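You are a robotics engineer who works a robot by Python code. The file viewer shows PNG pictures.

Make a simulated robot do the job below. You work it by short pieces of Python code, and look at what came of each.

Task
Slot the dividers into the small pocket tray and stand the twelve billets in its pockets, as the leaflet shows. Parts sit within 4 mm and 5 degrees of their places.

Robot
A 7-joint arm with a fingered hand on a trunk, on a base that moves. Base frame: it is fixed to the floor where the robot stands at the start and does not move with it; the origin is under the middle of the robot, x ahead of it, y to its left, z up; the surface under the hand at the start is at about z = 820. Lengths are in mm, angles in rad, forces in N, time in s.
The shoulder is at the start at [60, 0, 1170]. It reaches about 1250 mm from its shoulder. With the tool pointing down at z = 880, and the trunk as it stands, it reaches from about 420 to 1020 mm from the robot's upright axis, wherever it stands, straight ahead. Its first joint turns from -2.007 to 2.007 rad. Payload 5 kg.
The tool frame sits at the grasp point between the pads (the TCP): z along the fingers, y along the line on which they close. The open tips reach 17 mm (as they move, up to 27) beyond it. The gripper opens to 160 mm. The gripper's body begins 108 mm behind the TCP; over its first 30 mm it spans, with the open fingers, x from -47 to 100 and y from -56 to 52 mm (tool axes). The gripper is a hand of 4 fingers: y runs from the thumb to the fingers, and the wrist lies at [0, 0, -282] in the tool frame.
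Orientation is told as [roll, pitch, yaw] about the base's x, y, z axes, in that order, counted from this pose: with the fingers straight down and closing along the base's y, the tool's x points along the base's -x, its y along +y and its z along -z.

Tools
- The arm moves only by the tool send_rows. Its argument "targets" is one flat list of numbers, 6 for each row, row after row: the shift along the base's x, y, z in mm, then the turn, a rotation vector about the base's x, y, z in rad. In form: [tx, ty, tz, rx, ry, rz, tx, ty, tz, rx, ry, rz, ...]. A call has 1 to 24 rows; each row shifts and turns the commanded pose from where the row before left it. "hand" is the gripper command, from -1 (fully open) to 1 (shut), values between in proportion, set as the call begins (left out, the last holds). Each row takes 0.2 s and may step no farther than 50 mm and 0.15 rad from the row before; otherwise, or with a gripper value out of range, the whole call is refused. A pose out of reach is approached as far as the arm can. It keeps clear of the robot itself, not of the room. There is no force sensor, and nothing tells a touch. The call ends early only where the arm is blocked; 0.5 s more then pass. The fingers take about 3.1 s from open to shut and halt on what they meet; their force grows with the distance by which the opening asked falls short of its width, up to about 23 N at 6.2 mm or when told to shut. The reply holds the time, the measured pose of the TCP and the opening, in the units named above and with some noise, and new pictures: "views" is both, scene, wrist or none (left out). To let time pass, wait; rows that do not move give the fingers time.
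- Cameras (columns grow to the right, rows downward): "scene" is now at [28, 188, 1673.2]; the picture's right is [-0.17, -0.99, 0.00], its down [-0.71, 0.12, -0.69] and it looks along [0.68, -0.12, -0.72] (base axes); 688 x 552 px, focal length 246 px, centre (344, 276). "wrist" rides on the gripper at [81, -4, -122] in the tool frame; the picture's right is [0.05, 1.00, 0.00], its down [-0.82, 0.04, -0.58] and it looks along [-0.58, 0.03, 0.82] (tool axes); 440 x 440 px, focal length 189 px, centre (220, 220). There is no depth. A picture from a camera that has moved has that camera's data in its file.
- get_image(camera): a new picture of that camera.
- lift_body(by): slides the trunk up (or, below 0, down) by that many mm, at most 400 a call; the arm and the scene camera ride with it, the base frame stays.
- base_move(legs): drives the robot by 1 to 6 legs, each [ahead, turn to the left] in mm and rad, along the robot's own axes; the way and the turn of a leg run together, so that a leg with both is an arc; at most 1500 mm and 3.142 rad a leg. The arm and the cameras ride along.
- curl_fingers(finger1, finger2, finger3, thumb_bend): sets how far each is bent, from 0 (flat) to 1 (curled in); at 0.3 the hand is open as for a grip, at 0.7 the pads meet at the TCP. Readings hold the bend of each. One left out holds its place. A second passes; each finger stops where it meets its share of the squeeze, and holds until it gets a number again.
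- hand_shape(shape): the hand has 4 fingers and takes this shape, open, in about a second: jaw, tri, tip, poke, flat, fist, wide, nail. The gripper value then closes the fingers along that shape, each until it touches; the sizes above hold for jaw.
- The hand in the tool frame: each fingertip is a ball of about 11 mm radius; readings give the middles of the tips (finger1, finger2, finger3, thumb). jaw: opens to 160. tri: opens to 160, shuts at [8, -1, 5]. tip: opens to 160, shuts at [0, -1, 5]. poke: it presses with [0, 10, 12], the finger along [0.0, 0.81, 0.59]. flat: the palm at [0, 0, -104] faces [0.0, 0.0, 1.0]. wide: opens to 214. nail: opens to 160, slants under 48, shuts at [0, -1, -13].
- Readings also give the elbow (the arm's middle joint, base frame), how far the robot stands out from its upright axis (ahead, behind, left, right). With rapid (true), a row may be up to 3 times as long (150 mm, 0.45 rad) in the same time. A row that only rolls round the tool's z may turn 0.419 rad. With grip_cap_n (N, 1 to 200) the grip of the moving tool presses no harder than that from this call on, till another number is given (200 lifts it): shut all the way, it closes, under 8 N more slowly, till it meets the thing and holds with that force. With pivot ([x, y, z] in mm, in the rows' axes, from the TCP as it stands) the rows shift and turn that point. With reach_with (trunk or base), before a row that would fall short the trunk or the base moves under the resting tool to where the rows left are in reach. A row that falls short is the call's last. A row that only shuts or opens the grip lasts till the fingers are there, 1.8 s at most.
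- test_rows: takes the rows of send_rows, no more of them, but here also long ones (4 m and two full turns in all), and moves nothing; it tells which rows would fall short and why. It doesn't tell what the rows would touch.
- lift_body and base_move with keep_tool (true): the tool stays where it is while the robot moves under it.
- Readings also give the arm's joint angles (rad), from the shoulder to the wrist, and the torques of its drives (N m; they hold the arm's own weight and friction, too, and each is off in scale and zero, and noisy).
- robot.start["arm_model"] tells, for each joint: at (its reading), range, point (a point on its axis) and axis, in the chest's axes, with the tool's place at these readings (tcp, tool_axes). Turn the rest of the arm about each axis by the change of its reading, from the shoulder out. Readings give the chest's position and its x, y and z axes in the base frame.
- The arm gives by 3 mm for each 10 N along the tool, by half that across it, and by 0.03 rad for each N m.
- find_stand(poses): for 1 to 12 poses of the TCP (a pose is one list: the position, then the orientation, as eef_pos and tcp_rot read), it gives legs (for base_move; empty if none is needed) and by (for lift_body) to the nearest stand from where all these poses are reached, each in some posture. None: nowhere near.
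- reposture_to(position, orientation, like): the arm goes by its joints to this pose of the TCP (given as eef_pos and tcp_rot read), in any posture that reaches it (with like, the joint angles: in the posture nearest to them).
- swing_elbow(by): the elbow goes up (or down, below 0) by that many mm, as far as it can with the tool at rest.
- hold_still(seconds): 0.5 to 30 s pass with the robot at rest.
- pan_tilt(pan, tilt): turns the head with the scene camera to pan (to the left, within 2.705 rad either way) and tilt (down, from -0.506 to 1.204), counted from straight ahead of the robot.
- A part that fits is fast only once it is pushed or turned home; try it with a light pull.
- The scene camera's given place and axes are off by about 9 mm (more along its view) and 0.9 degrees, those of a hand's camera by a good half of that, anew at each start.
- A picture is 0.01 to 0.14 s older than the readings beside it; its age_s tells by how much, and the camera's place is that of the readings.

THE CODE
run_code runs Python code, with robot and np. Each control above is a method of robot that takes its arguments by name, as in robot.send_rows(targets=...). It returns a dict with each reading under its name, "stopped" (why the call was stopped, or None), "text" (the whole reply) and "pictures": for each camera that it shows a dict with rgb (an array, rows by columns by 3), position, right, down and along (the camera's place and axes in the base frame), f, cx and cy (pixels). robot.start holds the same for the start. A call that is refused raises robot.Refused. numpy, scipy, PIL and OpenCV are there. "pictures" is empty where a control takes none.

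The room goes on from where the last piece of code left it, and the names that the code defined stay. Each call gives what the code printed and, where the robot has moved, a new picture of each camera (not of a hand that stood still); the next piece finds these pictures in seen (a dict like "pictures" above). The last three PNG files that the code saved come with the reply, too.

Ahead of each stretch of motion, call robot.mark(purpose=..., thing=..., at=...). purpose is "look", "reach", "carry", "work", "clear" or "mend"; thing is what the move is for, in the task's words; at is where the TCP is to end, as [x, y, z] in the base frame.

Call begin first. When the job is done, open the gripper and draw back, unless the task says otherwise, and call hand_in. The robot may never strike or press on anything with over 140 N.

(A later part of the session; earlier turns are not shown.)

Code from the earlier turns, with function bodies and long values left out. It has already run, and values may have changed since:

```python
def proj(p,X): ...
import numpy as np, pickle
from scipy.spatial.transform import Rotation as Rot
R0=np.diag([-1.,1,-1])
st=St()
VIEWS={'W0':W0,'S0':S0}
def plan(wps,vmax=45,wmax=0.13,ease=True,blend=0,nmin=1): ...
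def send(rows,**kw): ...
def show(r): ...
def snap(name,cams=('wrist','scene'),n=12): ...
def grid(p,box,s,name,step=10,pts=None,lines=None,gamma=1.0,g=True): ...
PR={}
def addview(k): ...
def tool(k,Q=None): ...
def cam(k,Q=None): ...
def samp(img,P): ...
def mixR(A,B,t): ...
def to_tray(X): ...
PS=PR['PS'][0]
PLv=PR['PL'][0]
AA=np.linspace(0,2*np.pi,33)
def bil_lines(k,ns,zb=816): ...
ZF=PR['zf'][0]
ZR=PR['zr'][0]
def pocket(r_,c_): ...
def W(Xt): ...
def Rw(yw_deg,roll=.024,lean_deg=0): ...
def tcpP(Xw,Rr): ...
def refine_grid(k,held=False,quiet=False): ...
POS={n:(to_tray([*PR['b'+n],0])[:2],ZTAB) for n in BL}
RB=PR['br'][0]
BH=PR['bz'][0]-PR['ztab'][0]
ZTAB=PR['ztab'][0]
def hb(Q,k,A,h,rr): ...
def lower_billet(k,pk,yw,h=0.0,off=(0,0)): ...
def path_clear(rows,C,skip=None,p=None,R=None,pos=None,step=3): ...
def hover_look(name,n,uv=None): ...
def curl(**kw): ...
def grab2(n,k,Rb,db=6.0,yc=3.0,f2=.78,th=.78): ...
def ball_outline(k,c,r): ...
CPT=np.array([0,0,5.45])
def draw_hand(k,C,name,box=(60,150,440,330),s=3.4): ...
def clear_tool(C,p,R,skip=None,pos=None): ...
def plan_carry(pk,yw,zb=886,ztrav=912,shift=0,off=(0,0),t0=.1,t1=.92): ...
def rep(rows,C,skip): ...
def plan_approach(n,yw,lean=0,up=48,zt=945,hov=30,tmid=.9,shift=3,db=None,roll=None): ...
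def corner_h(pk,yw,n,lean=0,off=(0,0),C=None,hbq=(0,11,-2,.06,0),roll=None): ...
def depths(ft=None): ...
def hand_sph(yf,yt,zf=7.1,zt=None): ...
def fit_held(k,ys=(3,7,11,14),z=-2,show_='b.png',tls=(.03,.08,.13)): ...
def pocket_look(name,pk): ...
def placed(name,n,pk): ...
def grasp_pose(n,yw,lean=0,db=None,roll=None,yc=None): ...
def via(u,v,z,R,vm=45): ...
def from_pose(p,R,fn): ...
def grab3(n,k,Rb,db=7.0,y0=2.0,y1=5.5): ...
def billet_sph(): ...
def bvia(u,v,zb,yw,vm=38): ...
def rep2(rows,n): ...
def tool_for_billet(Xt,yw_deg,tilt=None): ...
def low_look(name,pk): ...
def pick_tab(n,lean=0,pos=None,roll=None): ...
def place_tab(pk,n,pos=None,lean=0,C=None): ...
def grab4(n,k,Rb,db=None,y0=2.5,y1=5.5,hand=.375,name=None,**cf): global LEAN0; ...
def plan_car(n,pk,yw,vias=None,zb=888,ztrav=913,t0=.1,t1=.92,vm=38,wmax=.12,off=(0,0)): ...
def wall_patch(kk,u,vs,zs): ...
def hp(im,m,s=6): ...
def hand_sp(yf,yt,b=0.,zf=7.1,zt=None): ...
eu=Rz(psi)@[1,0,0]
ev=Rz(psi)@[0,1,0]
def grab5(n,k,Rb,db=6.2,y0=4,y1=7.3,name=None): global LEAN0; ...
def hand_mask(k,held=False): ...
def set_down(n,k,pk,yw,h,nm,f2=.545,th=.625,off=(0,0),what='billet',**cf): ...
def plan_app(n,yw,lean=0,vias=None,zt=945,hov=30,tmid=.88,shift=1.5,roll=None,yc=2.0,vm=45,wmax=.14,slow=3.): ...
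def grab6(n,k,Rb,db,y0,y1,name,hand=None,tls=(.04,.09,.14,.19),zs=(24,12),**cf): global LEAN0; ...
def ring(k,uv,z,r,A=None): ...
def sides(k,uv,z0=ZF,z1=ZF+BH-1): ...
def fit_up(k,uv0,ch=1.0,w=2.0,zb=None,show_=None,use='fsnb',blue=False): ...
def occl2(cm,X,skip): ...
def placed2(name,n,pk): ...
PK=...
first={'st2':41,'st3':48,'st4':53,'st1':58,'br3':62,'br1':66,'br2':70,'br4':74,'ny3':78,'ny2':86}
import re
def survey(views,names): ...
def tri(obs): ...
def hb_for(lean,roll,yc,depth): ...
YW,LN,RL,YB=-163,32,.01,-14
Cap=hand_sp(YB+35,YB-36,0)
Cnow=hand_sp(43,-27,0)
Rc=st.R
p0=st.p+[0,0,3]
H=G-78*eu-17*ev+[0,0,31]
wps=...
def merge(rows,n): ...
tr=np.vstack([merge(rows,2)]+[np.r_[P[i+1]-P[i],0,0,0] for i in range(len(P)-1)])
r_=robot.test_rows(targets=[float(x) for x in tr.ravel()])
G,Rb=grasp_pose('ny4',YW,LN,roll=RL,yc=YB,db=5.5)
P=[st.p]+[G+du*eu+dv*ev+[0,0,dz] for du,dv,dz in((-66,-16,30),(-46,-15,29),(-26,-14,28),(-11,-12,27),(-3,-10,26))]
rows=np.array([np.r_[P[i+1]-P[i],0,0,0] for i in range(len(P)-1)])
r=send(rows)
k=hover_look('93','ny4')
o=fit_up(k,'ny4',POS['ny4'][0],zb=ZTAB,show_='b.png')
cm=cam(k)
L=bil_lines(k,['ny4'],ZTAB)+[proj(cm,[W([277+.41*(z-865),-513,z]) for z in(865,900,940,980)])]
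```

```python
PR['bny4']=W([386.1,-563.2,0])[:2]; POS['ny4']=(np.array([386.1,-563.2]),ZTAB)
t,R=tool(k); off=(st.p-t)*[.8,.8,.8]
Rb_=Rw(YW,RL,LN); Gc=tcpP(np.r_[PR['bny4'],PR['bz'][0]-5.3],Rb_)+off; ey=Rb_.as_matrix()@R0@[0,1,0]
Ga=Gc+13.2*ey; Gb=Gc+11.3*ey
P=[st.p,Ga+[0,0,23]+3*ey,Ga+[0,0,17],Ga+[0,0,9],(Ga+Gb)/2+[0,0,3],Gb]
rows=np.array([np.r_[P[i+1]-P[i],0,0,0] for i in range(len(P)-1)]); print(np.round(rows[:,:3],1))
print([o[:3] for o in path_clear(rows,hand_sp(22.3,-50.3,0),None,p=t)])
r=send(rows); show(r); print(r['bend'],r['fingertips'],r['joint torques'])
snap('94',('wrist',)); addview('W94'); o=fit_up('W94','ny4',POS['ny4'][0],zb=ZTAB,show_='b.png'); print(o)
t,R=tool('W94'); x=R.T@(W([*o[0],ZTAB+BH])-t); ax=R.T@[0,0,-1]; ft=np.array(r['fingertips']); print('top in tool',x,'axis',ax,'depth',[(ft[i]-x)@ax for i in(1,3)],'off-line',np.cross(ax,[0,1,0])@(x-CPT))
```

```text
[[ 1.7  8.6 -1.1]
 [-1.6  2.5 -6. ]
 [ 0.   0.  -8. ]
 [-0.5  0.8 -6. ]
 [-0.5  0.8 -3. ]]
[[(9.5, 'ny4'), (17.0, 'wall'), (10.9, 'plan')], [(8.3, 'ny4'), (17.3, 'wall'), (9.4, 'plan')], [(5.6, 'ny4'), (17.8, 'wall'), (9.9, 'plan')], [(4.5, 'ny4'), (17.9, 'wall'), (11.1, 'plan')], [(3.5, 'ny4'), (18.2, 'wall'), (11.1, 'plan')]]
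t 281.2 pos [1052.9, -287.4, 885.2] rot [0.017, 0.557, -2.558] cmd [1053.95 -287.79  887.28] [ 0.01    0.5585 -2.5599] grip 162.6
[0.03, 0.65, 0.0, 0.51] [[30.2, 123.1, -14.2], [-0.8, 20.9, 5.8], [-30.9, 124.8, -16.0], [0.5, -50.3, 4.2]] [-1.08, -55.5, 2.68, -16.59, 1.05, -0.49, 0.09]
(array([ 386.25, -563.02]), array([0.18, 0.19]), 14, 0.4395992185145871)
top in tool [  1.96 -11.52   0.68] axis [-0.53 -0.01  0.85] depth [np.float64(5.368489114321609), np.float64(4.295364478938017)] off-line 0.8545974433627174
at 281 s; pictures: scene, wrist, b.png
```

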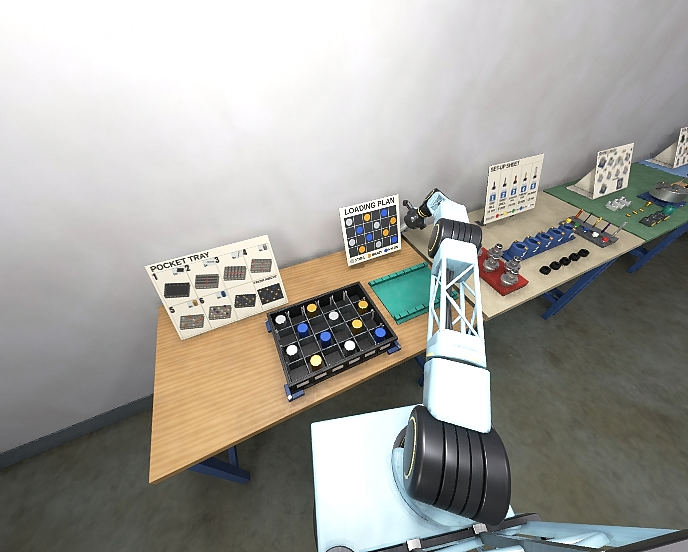

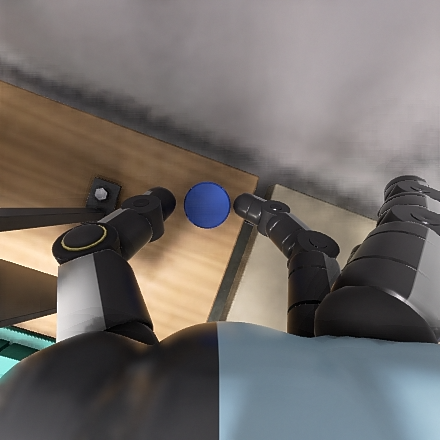

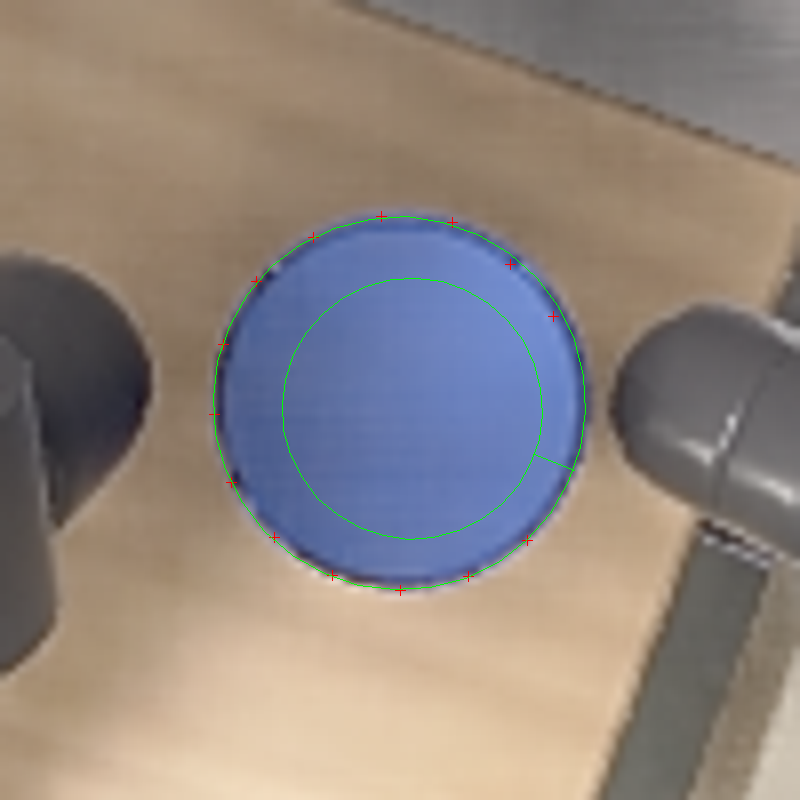

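```python
x0=x.copy(); ax0=ax.copy(); uv0=o[0].copy()
curl(finger2=.85,thumb_bend=.78); print(st.last['joint torques'])
snap('95',('wrist',)); addview('W95'); o=fit_up('W95','ny4',uv0,zb=ZTAB,show_='b.png',use='f'); print(o)
t,R=tool('W95'); x=R.T@(W([*o[0],ZTAB+BH])-t); ft=np.array(st.last['fingertips']); print('top in tool',x,'moved',x-x0,'depth',[(ft[i]-x)@ax for i in(1,3)],'dist',[np.linalg.norm(np.cross(ft[i]-x,ax)) for i in(1,3)])
```

```text
t 282.3 pos [1052.8, -287.5, 885.0] rot [0.017, 0.557, -2.558] cmd [1053.95 -287.79  887.28] [ 0.01    0.5585 -2.5599] grip 152.7
  bend [0.03, 0.68, 0.0, 0.56] [[30.2, 123.1, -14.2], [0.0, 17.6, 5.3], [-30.9, 124.8, -16.0], [0.1, -39.5, 2.9]]
[-0.69, -55.71, 2.94, -16.16, 1.05, -0.65, 0.13]
(array([ 386.06, -563.57]), array([0.24, 0.36]), 8, 0.44740036635856545)
top in tool [  1.8  -11.07   0.42] moved [-0.17  0.45 -0.26] depth [np.float64(4.700998529969436), np.float64(3.3902759395841584)] dist [np.float64(28.758749332184752), np.float64(28.38405297920679)]
at 282 s; pictures: scene, wrist, b.png
```

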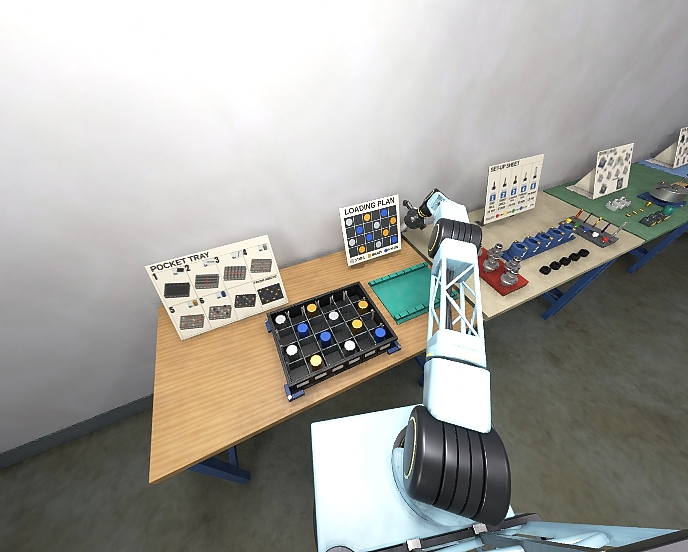

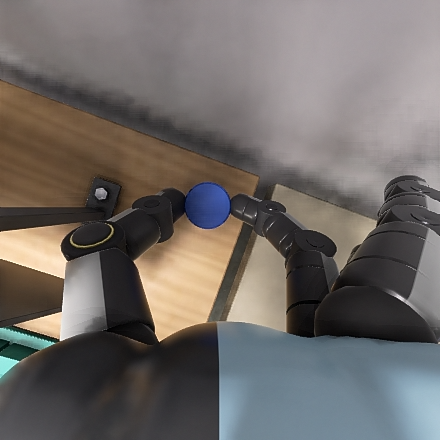

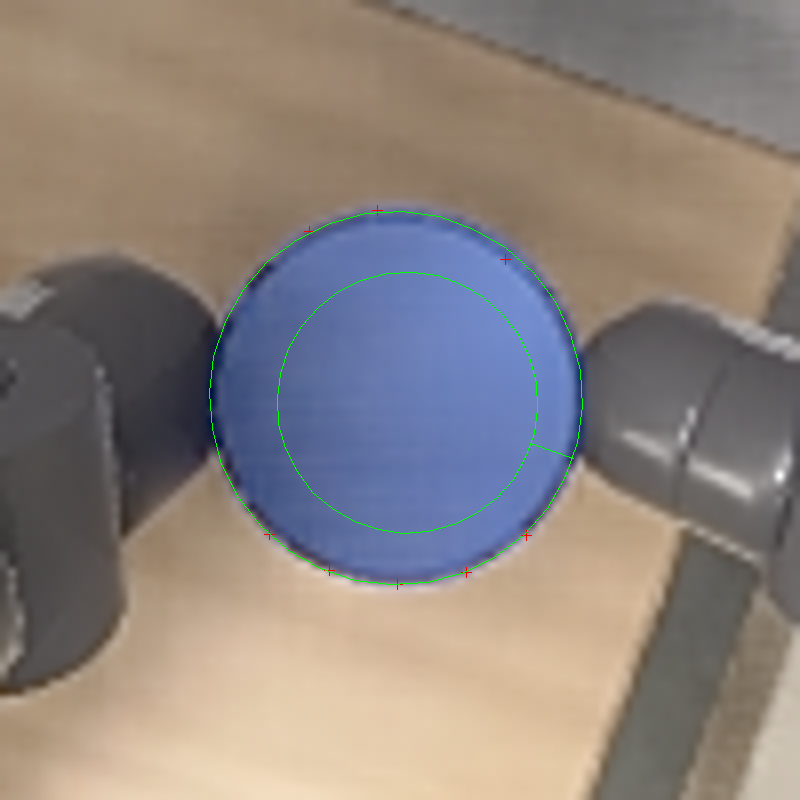

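```python
axn=ax0+[0,-.006,0]; axn/=np.linalg.norm(axn); v=np.cross([0,0,1],axn); v=v/np.linalg.norm(v)*np.arccos(axn[2]); PR['hb']=np.r_[(x0+x)/2+[0,.2,0],v[:2]]; print(PR['hb'])
Chold=hand_sp(17.6,-39.5,.02); pk,yw=(0,4),-161
p0=st.p.copy(); Rc=st.R
out=[(p0+du*eu+dv*ev+[0,0,dz],Rc,vm) for du,dv,dz,vm in((0,-2,5,7),(-4,-13,14,12),(-30,-18,22,20),(-130,-20,45,28))]
Pn,Rn=tool_for_billet([*pocket(*pk),892],yw); print(Pn,(Rn*Rc.inv()).as_rotvec())
wps=out+[(tool_for_billet([165,-520,895],yw)[0],Rn,40),(tool_for_billet([112,-330,914],yw)[0],Rn,46),(tool_for_billet([104,-120,915],yw)[0],Rn,44),(Pn+[0,0,14],Rn,22),(Pn,Rn,14)]
rows=plan(wps,blend=1,wmax=.12); rep2(rows,'ny4')
for q,o in list(zip(rows,path_clear(rows,Chold,'ny4')))[:10]: print(np.round(q[:3],1),o)
print(robot.test_rows(targets=[float(x) for x in np.vstack([merge(rows,2),[0,0,-68,0,0,0]]).ravel()])['text'].split('\n')[0])
for h in(1,3): print(clear_tool(Chold,*tool_for_billet([*pocket(*pk),ZF+h],yw),'ny4'),clear_tool(hand_sp(23,-47,0.02),*tool_for_billet([*pocket(*pk),ZF+h],yw),'ny4'))
```

```text
[  1.88 -11.1    0.55   0.02  -0.56]
[650.41  84.   959.19] [-0.01 -0.    0.03]
23 rows; min [(15.5, 'plan'), (16.7, 'wall'), (13.7, 'plan')] at [3, 0, 0] end [650.  84. 959.]
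  billet [(22.3, 'rim'), (22.4, 'rim'), (23.1, 'rim'), (18.3, 'rim'), (16.1, 'rim')]
[ 0.2 -2.7  4.1] [(17.6, 'plan'), (16.7, 'wall'), (13.7, 'plan'), array([1054., -290.,  891.])]
[-1.9 -6.1  5.8] [(16.9, 'plan'), (18.2, 'wall'), (15.1, 'plan'), array([1052., -297.,  897.])]
[-7.9 -8.3  6.3] [(15.6, 'plan'), (23.9, 'wall'), (15.6, 'plan'), array([1044., -305.,  903.])]
[-16.4  -8.4   5.9] [(15.5, 'plan'), (36.5, 'wall'), (15.5, 'plan'), array([1028., -313.,  909.])]
[-23.   -8.1   5.9] [(19.6, 'plan'), (56.7, 'wall'), (19.8, 'plan'), array([1005., -321.,  915.])]
[-25.2  -7.9   6.1] [(25.9, 'plan'), (81.7, 'wall'), (34.9, 'plan'), array([ 980., -329.,  921.])]
[-25.7  -6.9   6.3] [(31.6, 'plan'), (108.1, 'wall'), (56.9, 'plan'), array([ 954., -336.,  928.])]
[-28.8  -0.8   7.5] [(43.4, 'plan'), (134.9, 'wall'), (81.1, 'plan'), array([ 925., -337.,  935.])]
[-33.3   8.1   9.2] [(62.4, 'plan'), (146.9, 'plan'), (107.3, 'plan'), array([ 892., -329.,  944.])]
[-34.7  13.5   9.7] [(88.2, 'plan'), (145.9, 'plan'), (136.4, 'plan'), array([ 857., -315.,  954.])]
every row is in reach
[(1.6, 'div'), (7.4, 'rim'), (34.7, 'st2')] [(1.2, 'div'), (7.4, 'rim'), (34.6, 'st2')]
[(3.5, 'div'), (8.7, 'rim'), (36.6, 'st2')] [(3.2, 'div'), (8.7, 'rim'), (36.5, 'st2')]
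at 282 s; pictures: scene, wrist
```

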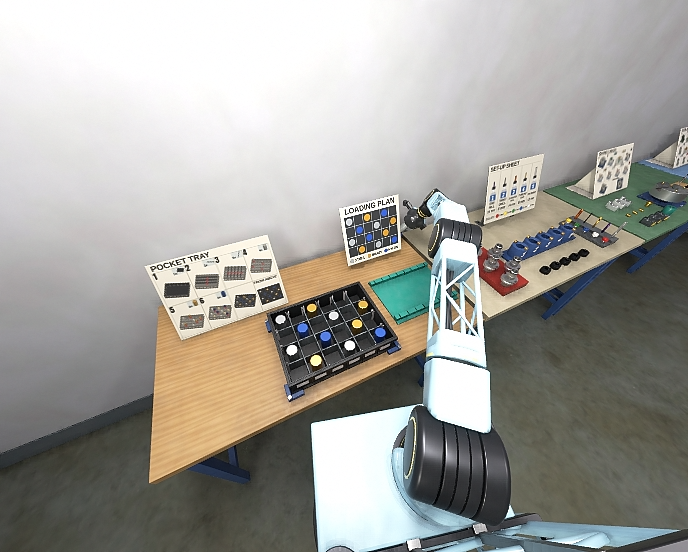

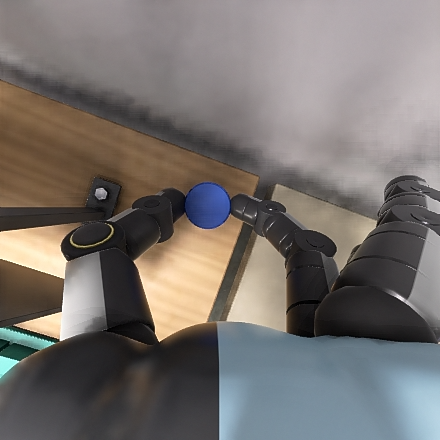

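```python
p1=p0+[0,0,3]
out=[(p0+du*eu+dv*ev+[0,0,dz],Rc,vm) for du,dv,dz,vm in((0,-3,7,7),(-4,-13,14,12),(-30,-18,22,20),(-130,-20,45,28))]
wps=out+[(tool_for_billet([165,-520,895],yw)[0],Rn,40),(tool_for_billet([112,-330,914],yw)[0],Rn,46),(tool_for_billet([104,-120,915],yw)[0],Rn,44),(Pn+[0,0,14],Rn,22),(Pn,Rn,14)]
rows=np.vstack([[0,0,3,0,0,0],from_pose(p1,Rc,lambda:plan(wps,blend=1,wmax=.12))]); rep2(rows,'ny4')
robot.mark(purpose='carry',thing='nylon billet',at=[float(x) for x in tool_for_billet([*pocket(*pk),ZF+1],yw)[0]])
r=send(rows); show(r); print(r['bend'],r['fingertips'],r['joint angles'])
snap('96'); addview('W96'); addview('S96'); k='W96'; q=refine_grid(k,True)
c=to_tray(hb(PR,k,[0,0],np.array([0,BH]),0)); print(c,pocket(*pk))
grid(VIEWS[k],(160,155,260,255),8,'b.png',lines=[proj(cam(k),hb(PR,k,AA,h,RB)) for h in(1,BH)],gamma=.7)
grid(VIEWS[k],(0,0,440,440),2,'a.png',pts=q,g=False)
cm=cam('S96'); P=proj(cm,[W(c[1])])[0].astype(int)
grid(VIEWS['S96'],(P[0]-35,P[1]-45,P[0]+35,P[1]+25),12,'c.png',lines=[proj(cm,hb(PR,k,AA,h,RB)) for h in(1,BH)],gamma=.7,g=False)
```

```text
24 rows; min [(15.3, 'plan'), (16.5, 'wall'), (12.7, 'plan')] at [3, 0, 0] end [650.  84. 959.]
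  billet [(22.3, 'rim'), (22.4, 'rim'), (23.0, 'rim'), (18.3, 'rim'), (16.1, 'rim')]
t 287.8 pos [649.5, 85.4, 958.1] rot [0.023, 0.553, -2.52] cmd [650.41  84.   959.19] [ 0.0231  0.5566 -2.5184] grip 152.6
[0.03, 0.68, 0.0, 0.56] [[30.2, 123.1, -14.2], [0.0, 17.6, 5.3], [-30.9, 124.8, -16.0], [0.0, -39.8, 4.5]] [0.684, 0.578, 0.803, 2.314, 0.897, -0.105, -0.024]
   [('T-1', 4, -0.6), ('T0', 10, 0.5), ('T1', 10, -0.1), ('S-2', 5, -0.2), ('S0', 3, 0.8), ('S1', 9, -0.4), ('S2', 5, 0.3)]
  act-cmd [-1.56 -0.19 -0.75] [-2.    2.17  1.49]
[[101.79 -93.77 958.74]
 [101.61 -93.86 891.24]] [103.35 -94.03]
at 288 s; pictures: scene, wrist, b.png, a.png, c.png
```

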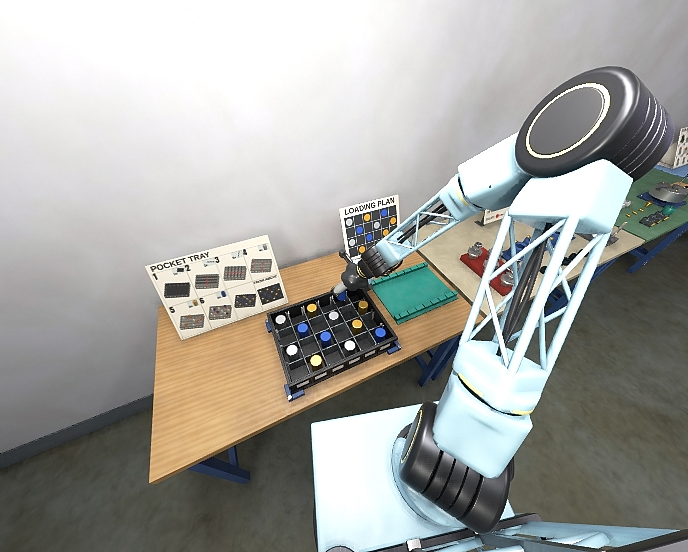

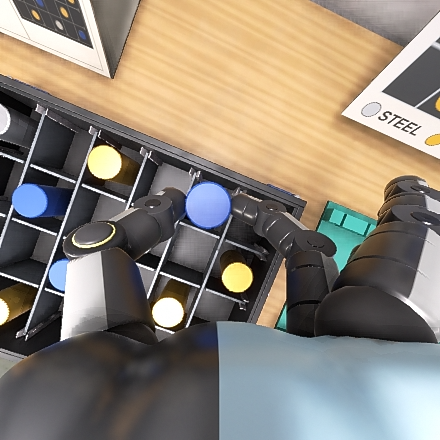

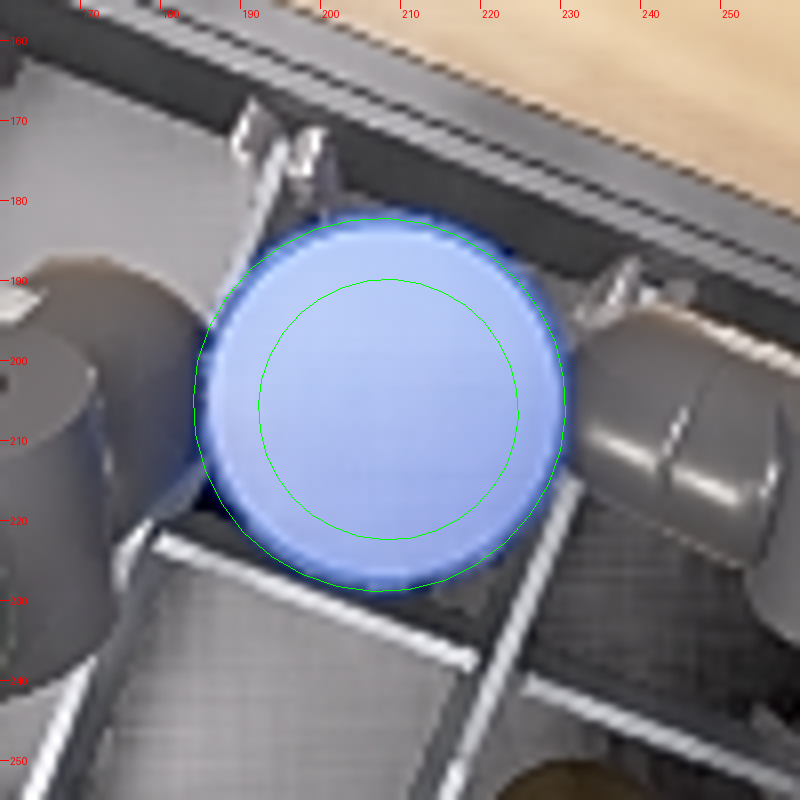

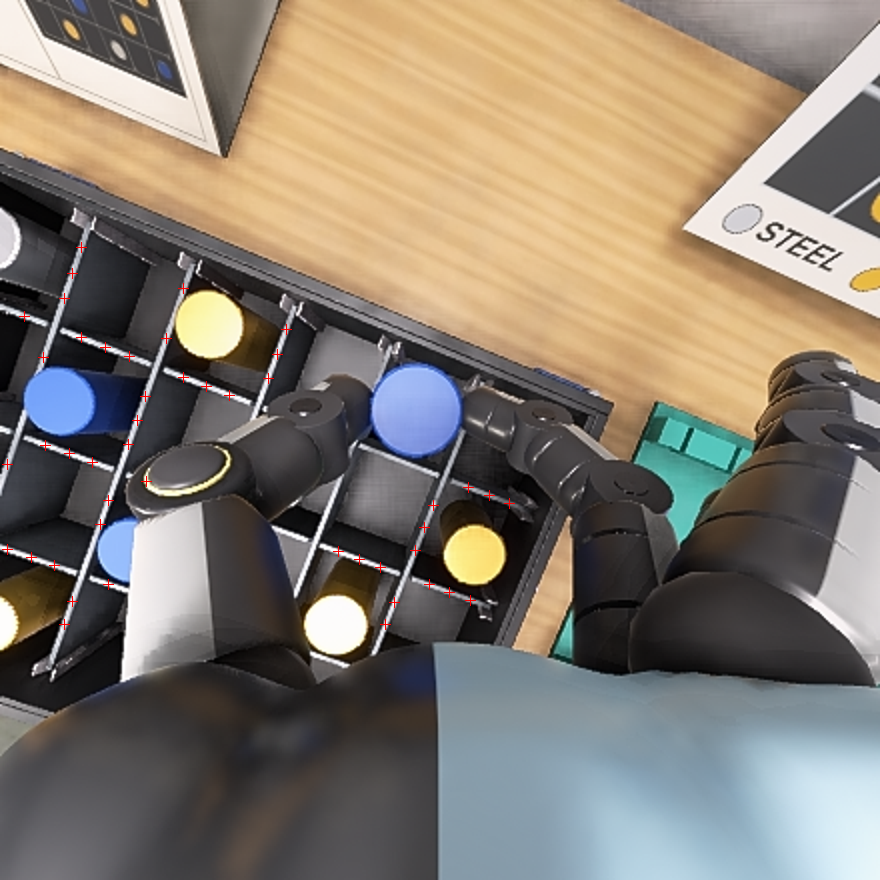

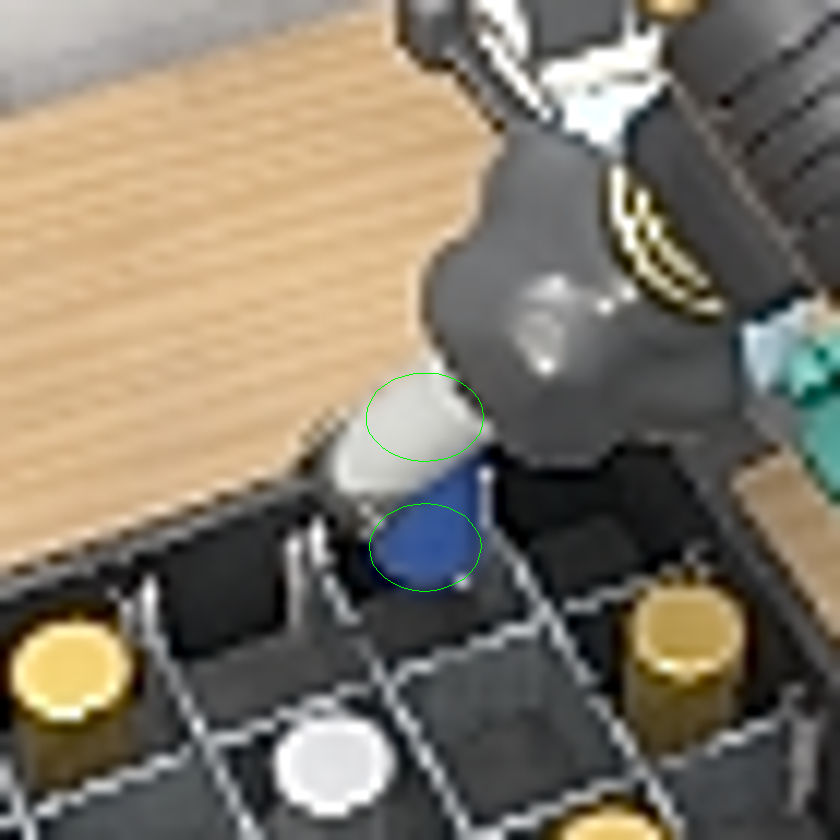

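```python
PR['hb'][1]+=.4; PR['hb'][0]+=.2
r=lower_billet(k,pk,yw,h=1.0)
snap('97a',('wrist',)); addview('W97a'); k='W97a'; refine_grid(k,True)
c=to_tray(hb(PR,k,[0,0],np.array([0,BH]),0)); print(c[:,:2]-pocket(*pk),c[1][2]-ZF)
o=fit_up(k,'ny4',pocket(*pk),show_='b.png',use='f'); print(o[0]-pocket(*pk),o[1:])
```

```text
corr [  1.19   0.42 -68.12] [ 2.   -2.17 -1.49]
t 289.4 pos [650.4, 84.9, 889.9] rot [0.02, 0.556, -2.52] cmd [651.6   84.41 891.07] [ 0.0227  0.5595 -2.5201] grip 152.4
[[30.2, 123.1, -14.2], [0.0, 17.6, 5.3], [-30.9, 124.8, -16.0], [0.0, -39.8, 4.5]] [-1.68, -30.67, 9.97, -3.32, -0.15, -0.2, 0.19]
   [('T0', 4, 1.0), ('T1', 10, -0.2), ('S-2', 4, -0.3), ('S0', 6, 0.6), ('S1', 3, -1.2)]
  act-cmd [-1.53 -0.04 -0.33] [-1.74  4.74  3.77]
[[ 0.04  0.13]
 [-0.12  0.19]] 1.4359722538564483
[-0.79  1.05] (array([0.39, 0.53]), 6, 0.4786882776647404)
at 289 s; pictures: scene, wrist, b.png
```

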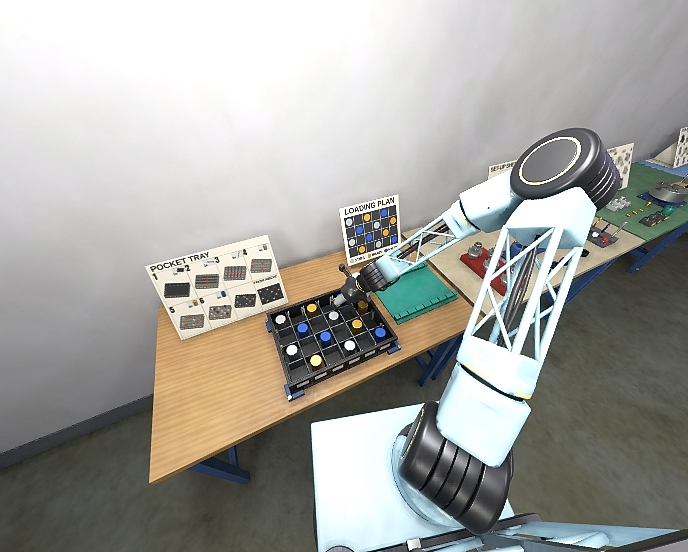

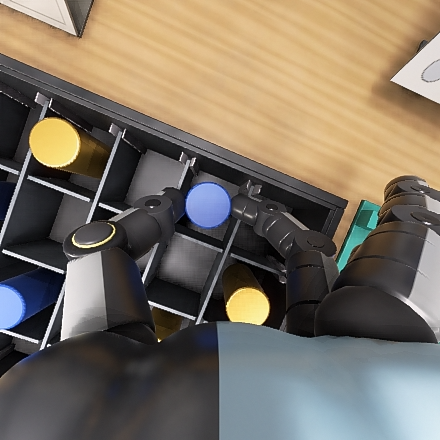

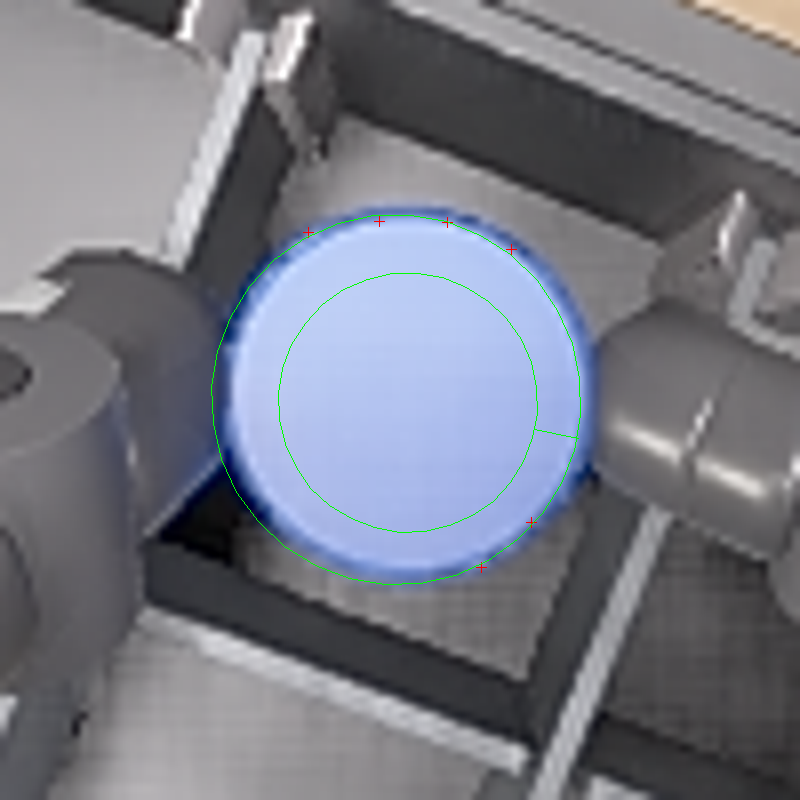

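```python
robot.mark(purpose='clear',thing='nylon billet',at=[float(st.p[0]),float(st.p[1]),float(st.p[2]+60)])
curl(finger2=.635,thumb_bend=.525); print(st.last['joint torques'])
snap('97b',('wrist',)); addview('W97b'); k='W97b'; refine_grid(k,True)
def top_fit(k,uv0,show_=None):
    """centre of a blue top seen from above, by its colour"""
    cm=cam(k); img=np.asarray(VIEWS[k]['rgb'],float); b=np.log(img[...,2]+8)-np.log(img[...,0]+8); uv=np.array(uv0,float)
    from scipy.optimize import least_squares
    A=np.linspace(0,2*np.pi,36,endpoint=False)
    for it in range(3):
        P=ring(k,uv,ZF+BH-.8,RB,A); c=P.mean(0); N=(P-c)/np.linalg.norm(P-c,axis=1)[:,None]; q=[]
        for p_,n_ in zip(P,N):
            ts=np.arange(-5,5.01,.2); pr=samp(np.stack([b]*3,-1),p_+ts[:,None]*n_)[:,0]; i=np.where(pr>.5*pr.max())[0][-1]; q.append(p_+ts[i]*n_)
        q=np.array(q); s=least_squares(lambda x:((ring(k,x[:2],ZF+BH-.8,RB+x[2],A)-q)*N).sum(1),np.r_[uv,0],loss='soft_l1',f_scale=.4); uv=s.x[:2]
    if show_: c=c.astype(int); grid(VIEWS[k],(c[0]-50,c[1]-50,c[0]+50,c[1]+50),8,show_,lines=[ring(k,uv,ZF+BH-.8,RB)],pts=q,gamma=.7,g=False)
    return uv,s.x[2],float(np.sqrt((s.fun**2).mean()))
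o=top_fit(k,pocket(*pk),'b.png'); print(o[0]-pocket(*pk),o[1:])
```

```text
t 290.7 pos [650.3, 84.6, 889.7] rot [0.02, 0.556, -2.52] cmd [651.6   84.41 891.07] [ 0.0227  0.5595 -2.5201] grip 160.7
  bend [0.03, 0.65, 0.0, 0.51] [[30.2, 123.1, -14.2], [0.0, 21.8, 3.8], [-30.9, 124.8, -16.0], [0.3, -49.1, 2.7]]
[-1.69, -30.2, 10.76, -5.21, -0.26, -0.39, 0.1]
   [('T0', 4, 1.1), ('T1', 10, -0.2), ('S-2', 4, 0.4), ('S0', 4, 0.4), ('S1', 3, -1.2)]
  act-cmd [-1.9   0.41 -1.42] [-2.06  4.15  3.99]
[ 0.42 -0.21] (np.float64(0.5146364064038315), 0.45437913644281747)
at 291 s; pictures: scene, wrist, b.png
```

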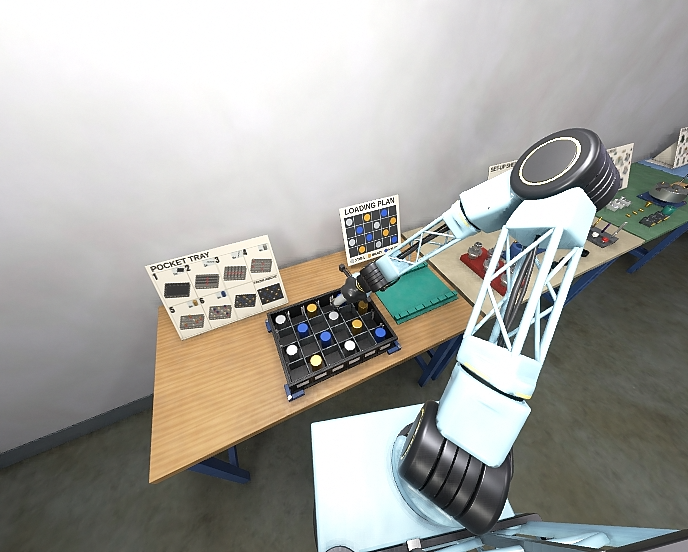

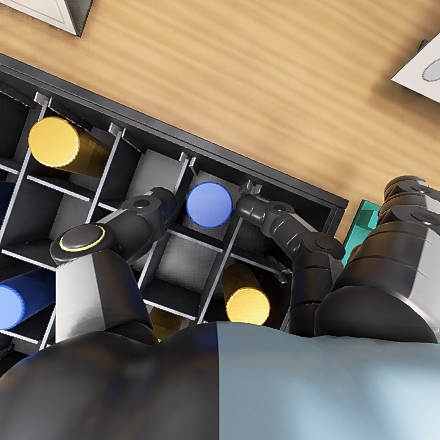

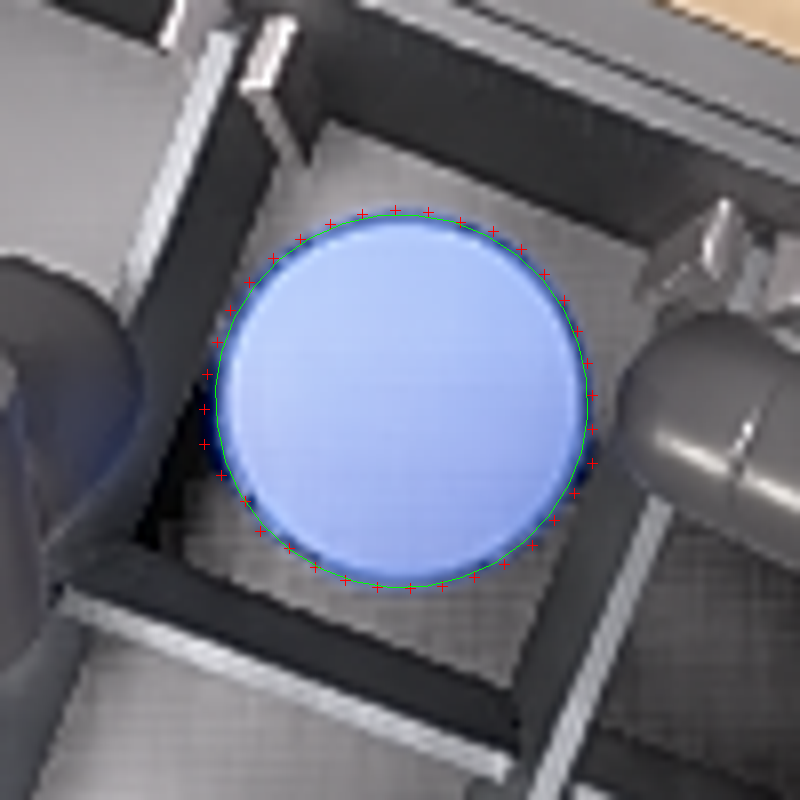

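```python
POS['ny4']=(o[0].copy(),ZF); PR['bny4']=W([*o[0],0])[:2]; PK['ny4']=pk; first['ny4']=97
end=st.p+[0,0,165]-25*eu+20*ev
robot.mark(purpose='clear',thing='nylon billet',at=[float(x) for x in end])
lift=np.zeros((4,6)); lift[:,2]=[3,8,13,14]
rows=from_pose(st.p+lift[:,:3].sum(0),st.R,lambda:plan([(end,st.R,20)],blend=1))
print(robot.test_rows(targets=[float(x) for x in np.vstack([lift,rows]).ravel()])['text'].split('\n')[0])
r=send(lift); r=send(rows,hand=-1,grip_cap_n=200); show(r); print(r['shape'],r['fingertips'])
snap('98'); addview('W98'); addview('S98'); q=refine_grid('W98')
L=[ring('W98',pocket(*PK[n]),ZF+BH,RB) for n in PK]
grid(VIEWS['W98'],(0,60,440,340),3,'a.png',lines=L,g=False,gamma=.8)
L=[ring('S98',pocket(*PK[n]),ZF+BH,RB) for n in PK]
grid(VIEWS['S98'],(255,275,410,405),8,'b.png',lines=L,g=False,gamma=.8)
```

```text
every row is in reach
t 294.1 pos [620.8, 95.7, 1055.1] rot [0.023, 0.557, -2.52] cmd [ 621.99   96.58 1056.07] [ 0.0227  0.5595 -2.5201] grip 160.0
tip [[30.2, 123.5, -14.8], [0.0, 90.8, 5.9], [-30.5, 124.5, -14.5], [-0.1, -92.6, 3.9]]
   [('T-1', 12, -0.6), ('T0', 14, 0.6), ('T1', 18, 0.0), ('S-2', 12, -0.4), ('S-1', 12, 0.2), ('S0', 9, 0.2), ('S1', 3, -0.4), ('S2', 4, -0.2)]
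  act-cmd [-1.95 -0.55 -0.58] [-2.57  2.46  1.87]
at 294 s; pictures: scene, wrist, a.png, b.png
```

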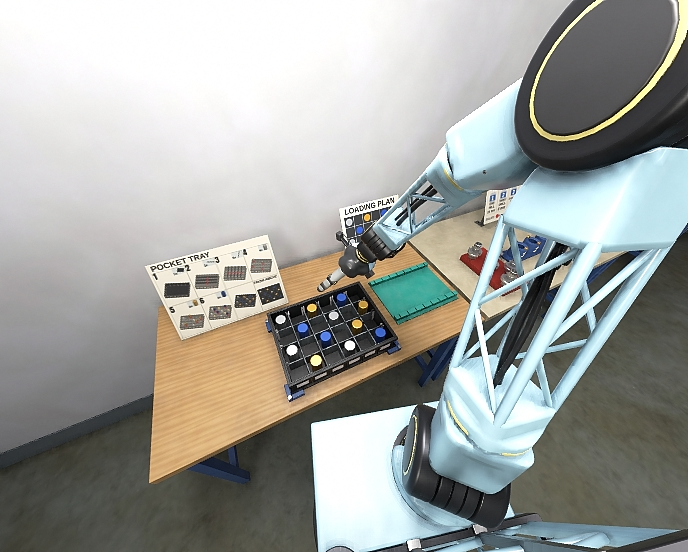

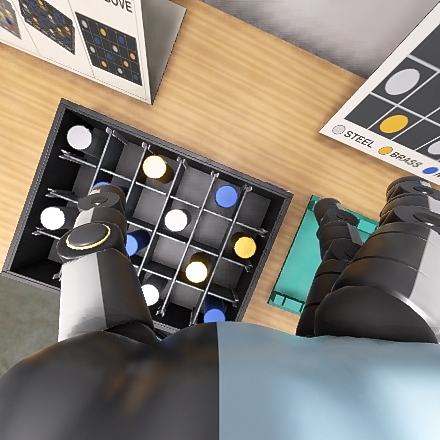

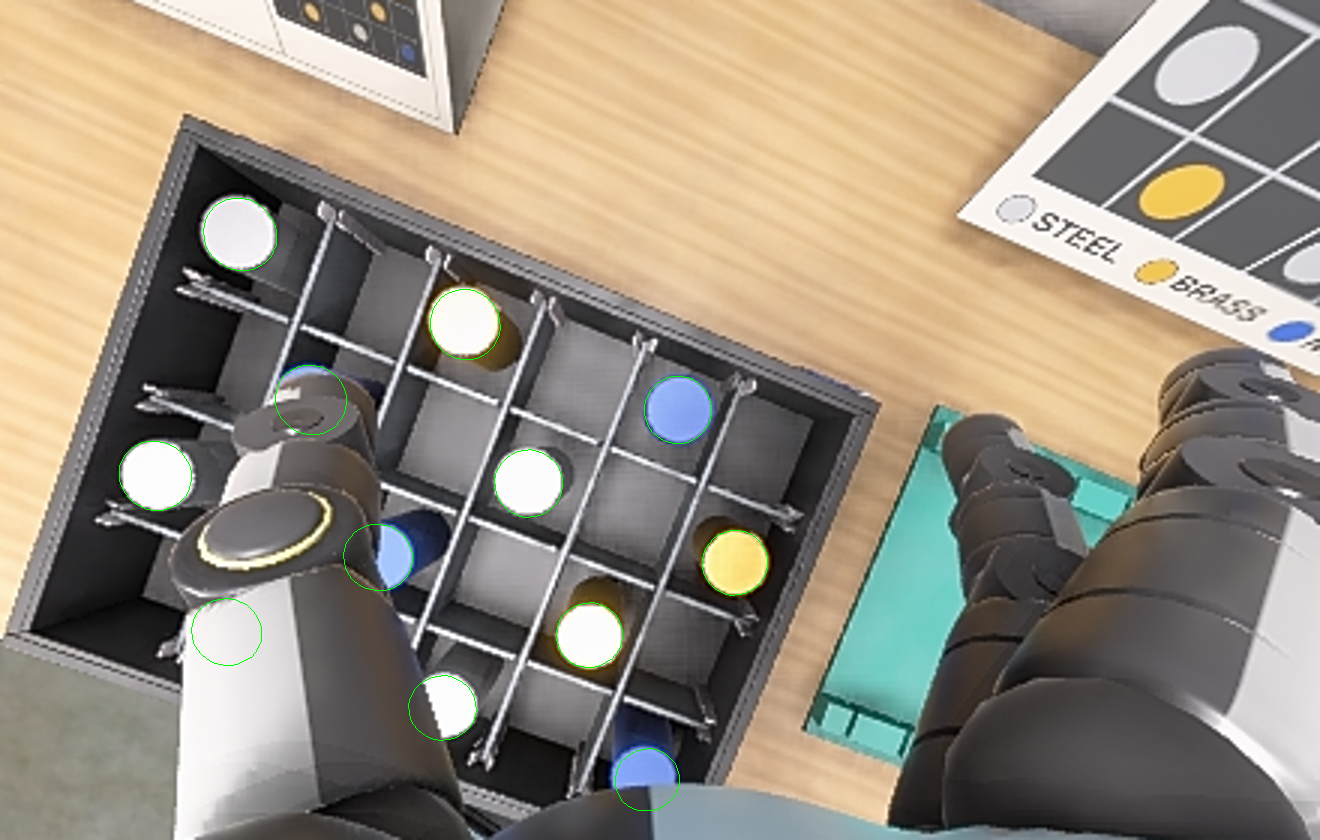

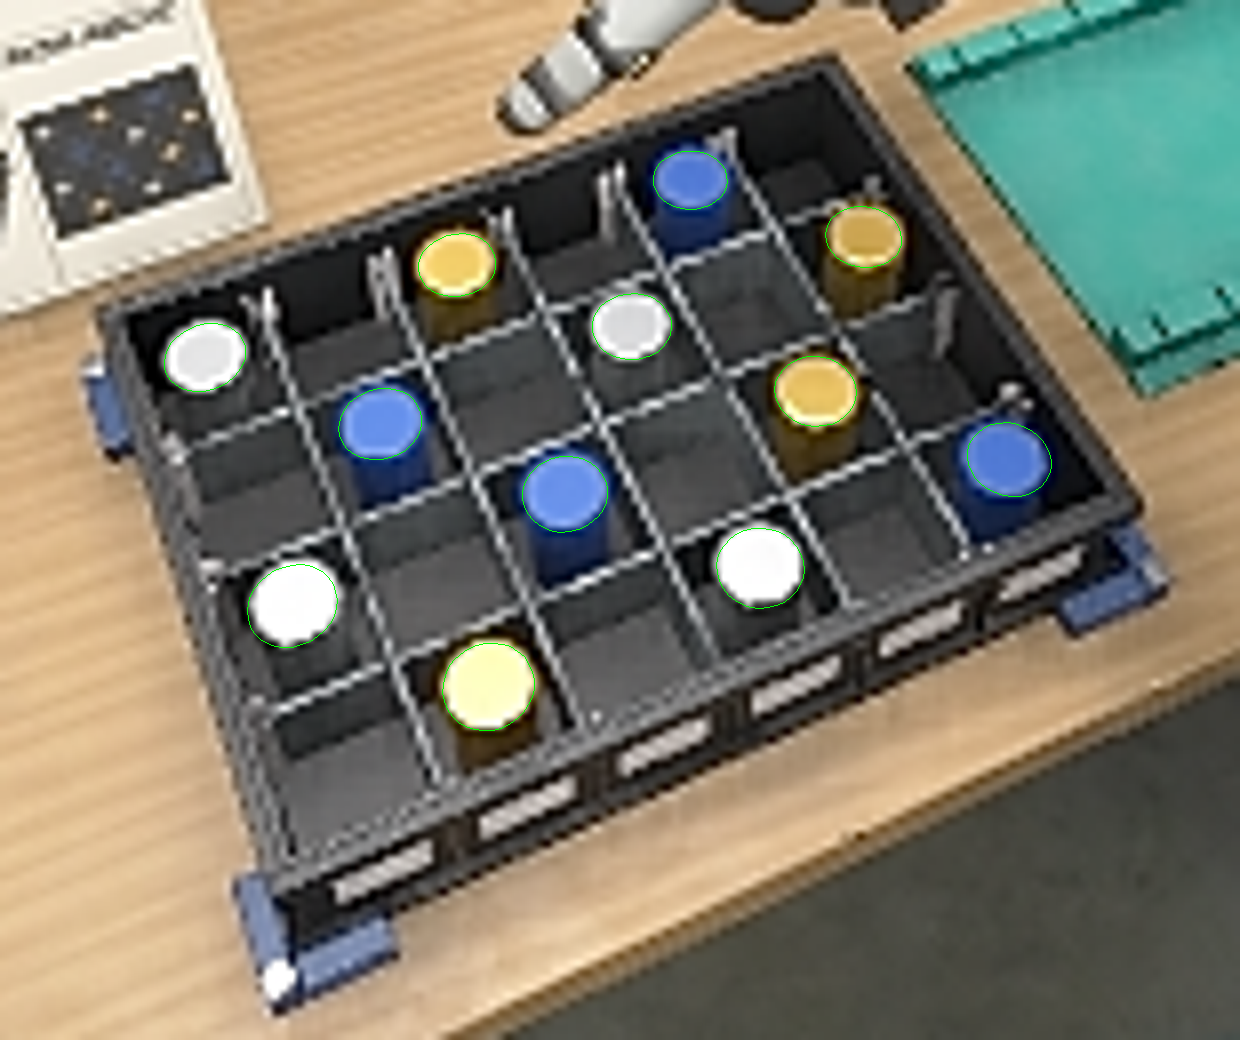

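```python
def survey2(views,names):
    for n in names:
        out=[]
        for kk in views:
            num=int(re.findall(r'\d+',kk)[0])
            if num<=first[n] and not(num==first[n] and kk.endswith('b')): continue
            cm=cam(kk); X=W([*POS[n][0],ZF+BH]); dz=(X-cm['position'])@cm['along']
            if dz<60: continue
            P=proj(cm,[X])[0]
            if P.min()<15 or P[0]>425 or P[1]>318: continue
            o=fit_up(kk,n,POS[n][0],ch=1.0 if n[0]=='n' else .6,use='fs')
            if o is not None and o[1].max()<1.0 and o[2]>=8: out.append((kk,o[0]-pocket(*PK[n]),o[3]))
        if out:
            D=np.array([x[1] for x in out]); m=np.median(D,0); print(n,PK[n],'median',m.round(1),np.linalg.norm(m).round(1),' '.join('%s(%.1f,%.1f)'%(x[0][1:],*x[1]) for x in out))
        else: print(n,'not seen')
survey2(['W86','W89','W90a','W90b','W96','W97a','W97b','W98'],list(PK))
cm=cam('W98'); hu,hv=137.9,188.1
L=[proj(cm,[W([a*hu,b*hv,ZR]) for a,b in((1,1),(1,-1),(-1,-1),(-1,1),(1,1))])]
L+=[proj(cm,[W([i*PS,s*hv,872.2]) for s in(-1,1)]) for i in(-1,0,1)]+[proj(cm,[W([s*hu,j*PLv,872.2]) for s in(-1,1)]) for j in range(-2,3)]
grid(VIEWS['W98'],(0,90,310,335),4.2,'a.png',lines=L,g=False,gamma=.7)
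```

```text
st2 (1, 3) median [1.2 0.7] 1.4 89(1.7,0.7) 90a(1.1,0.7) 90b(1.4,0.3) 98(0.7,1.0)
st3 (2, 0) median [ 0.7 -1.4] 1.6 86(0.5,-0.8) 89(0.9,-1.4) 90a(0.7,-1.5) 90b(0.8,-1.5) 98(0.2,-0.7)
st4 (0, 0) median [0.4 1.5] 1.6 86(0.4,1.2) 98(0.4,1.9)
st1 (3, 3) median [1.7 0. ] 1.7 89(2.2,0.2) 90a(1.7,0.0) 90b(1.7,-0.2)
br3 (3, 1) median [0.7 0.6] 0.9 86(1.1,0.4) 89(0.7,0.6) 90a(0.7,0.7) 90b(0.5,0.9)
br1 (0, 2) median [1.3 1.7] 2.1 86(1.7,1.7) 96(1.3,0.9) 97a(1.3,1.8) 97b(1.3,1.8) 98(1.4,1.6)
br2 (1, 5) median [ 0.6 -0.6] 0.9 96(0.1,-1.0) 97a(0.8,-0.6) 97b(0.8,0.1) 98(0.3,-0.6)
br4 (2, 4) median [-0.5 -0.4] 0.7 86(-0.1,-0.3) 98(-0.9,-0.6)
ny3 (3, 5) median [0.7 0.6] 0.9 89(1.7,1.2) 90a(0.7,0.6) 90b(0.6,0.5)
ny2 (1, 1) median [0.3 0.6] 0.7 89(2.8,0.8) 90a(0.1,0.3) 90b(0.4,0.5) 96(-0.8,1.0)
ny1 (2, 2) median [ 1.1 -0.4] 1.2 90b(2.1,-0.5) 96(0.1,-0.2)
ny4 (0, 4) median [ 0.3 -0.9] 1.0 97b(-0.2,-0.9) 98(0.8,-0.9)
at 294 s; pictures: a.png
```

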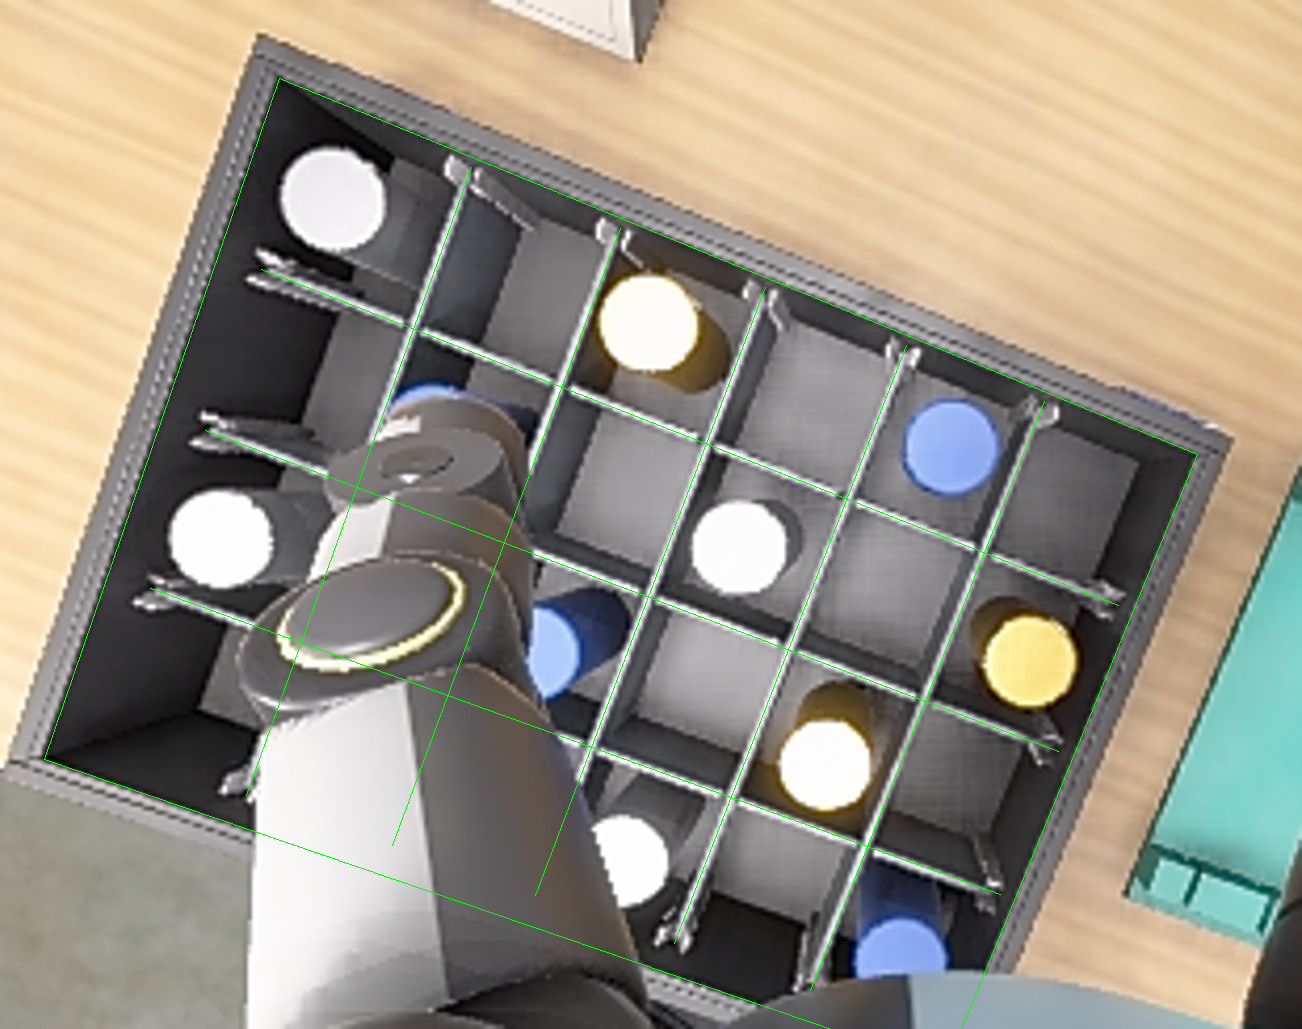

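Request:
hand_in()

```text
Handed in.
```

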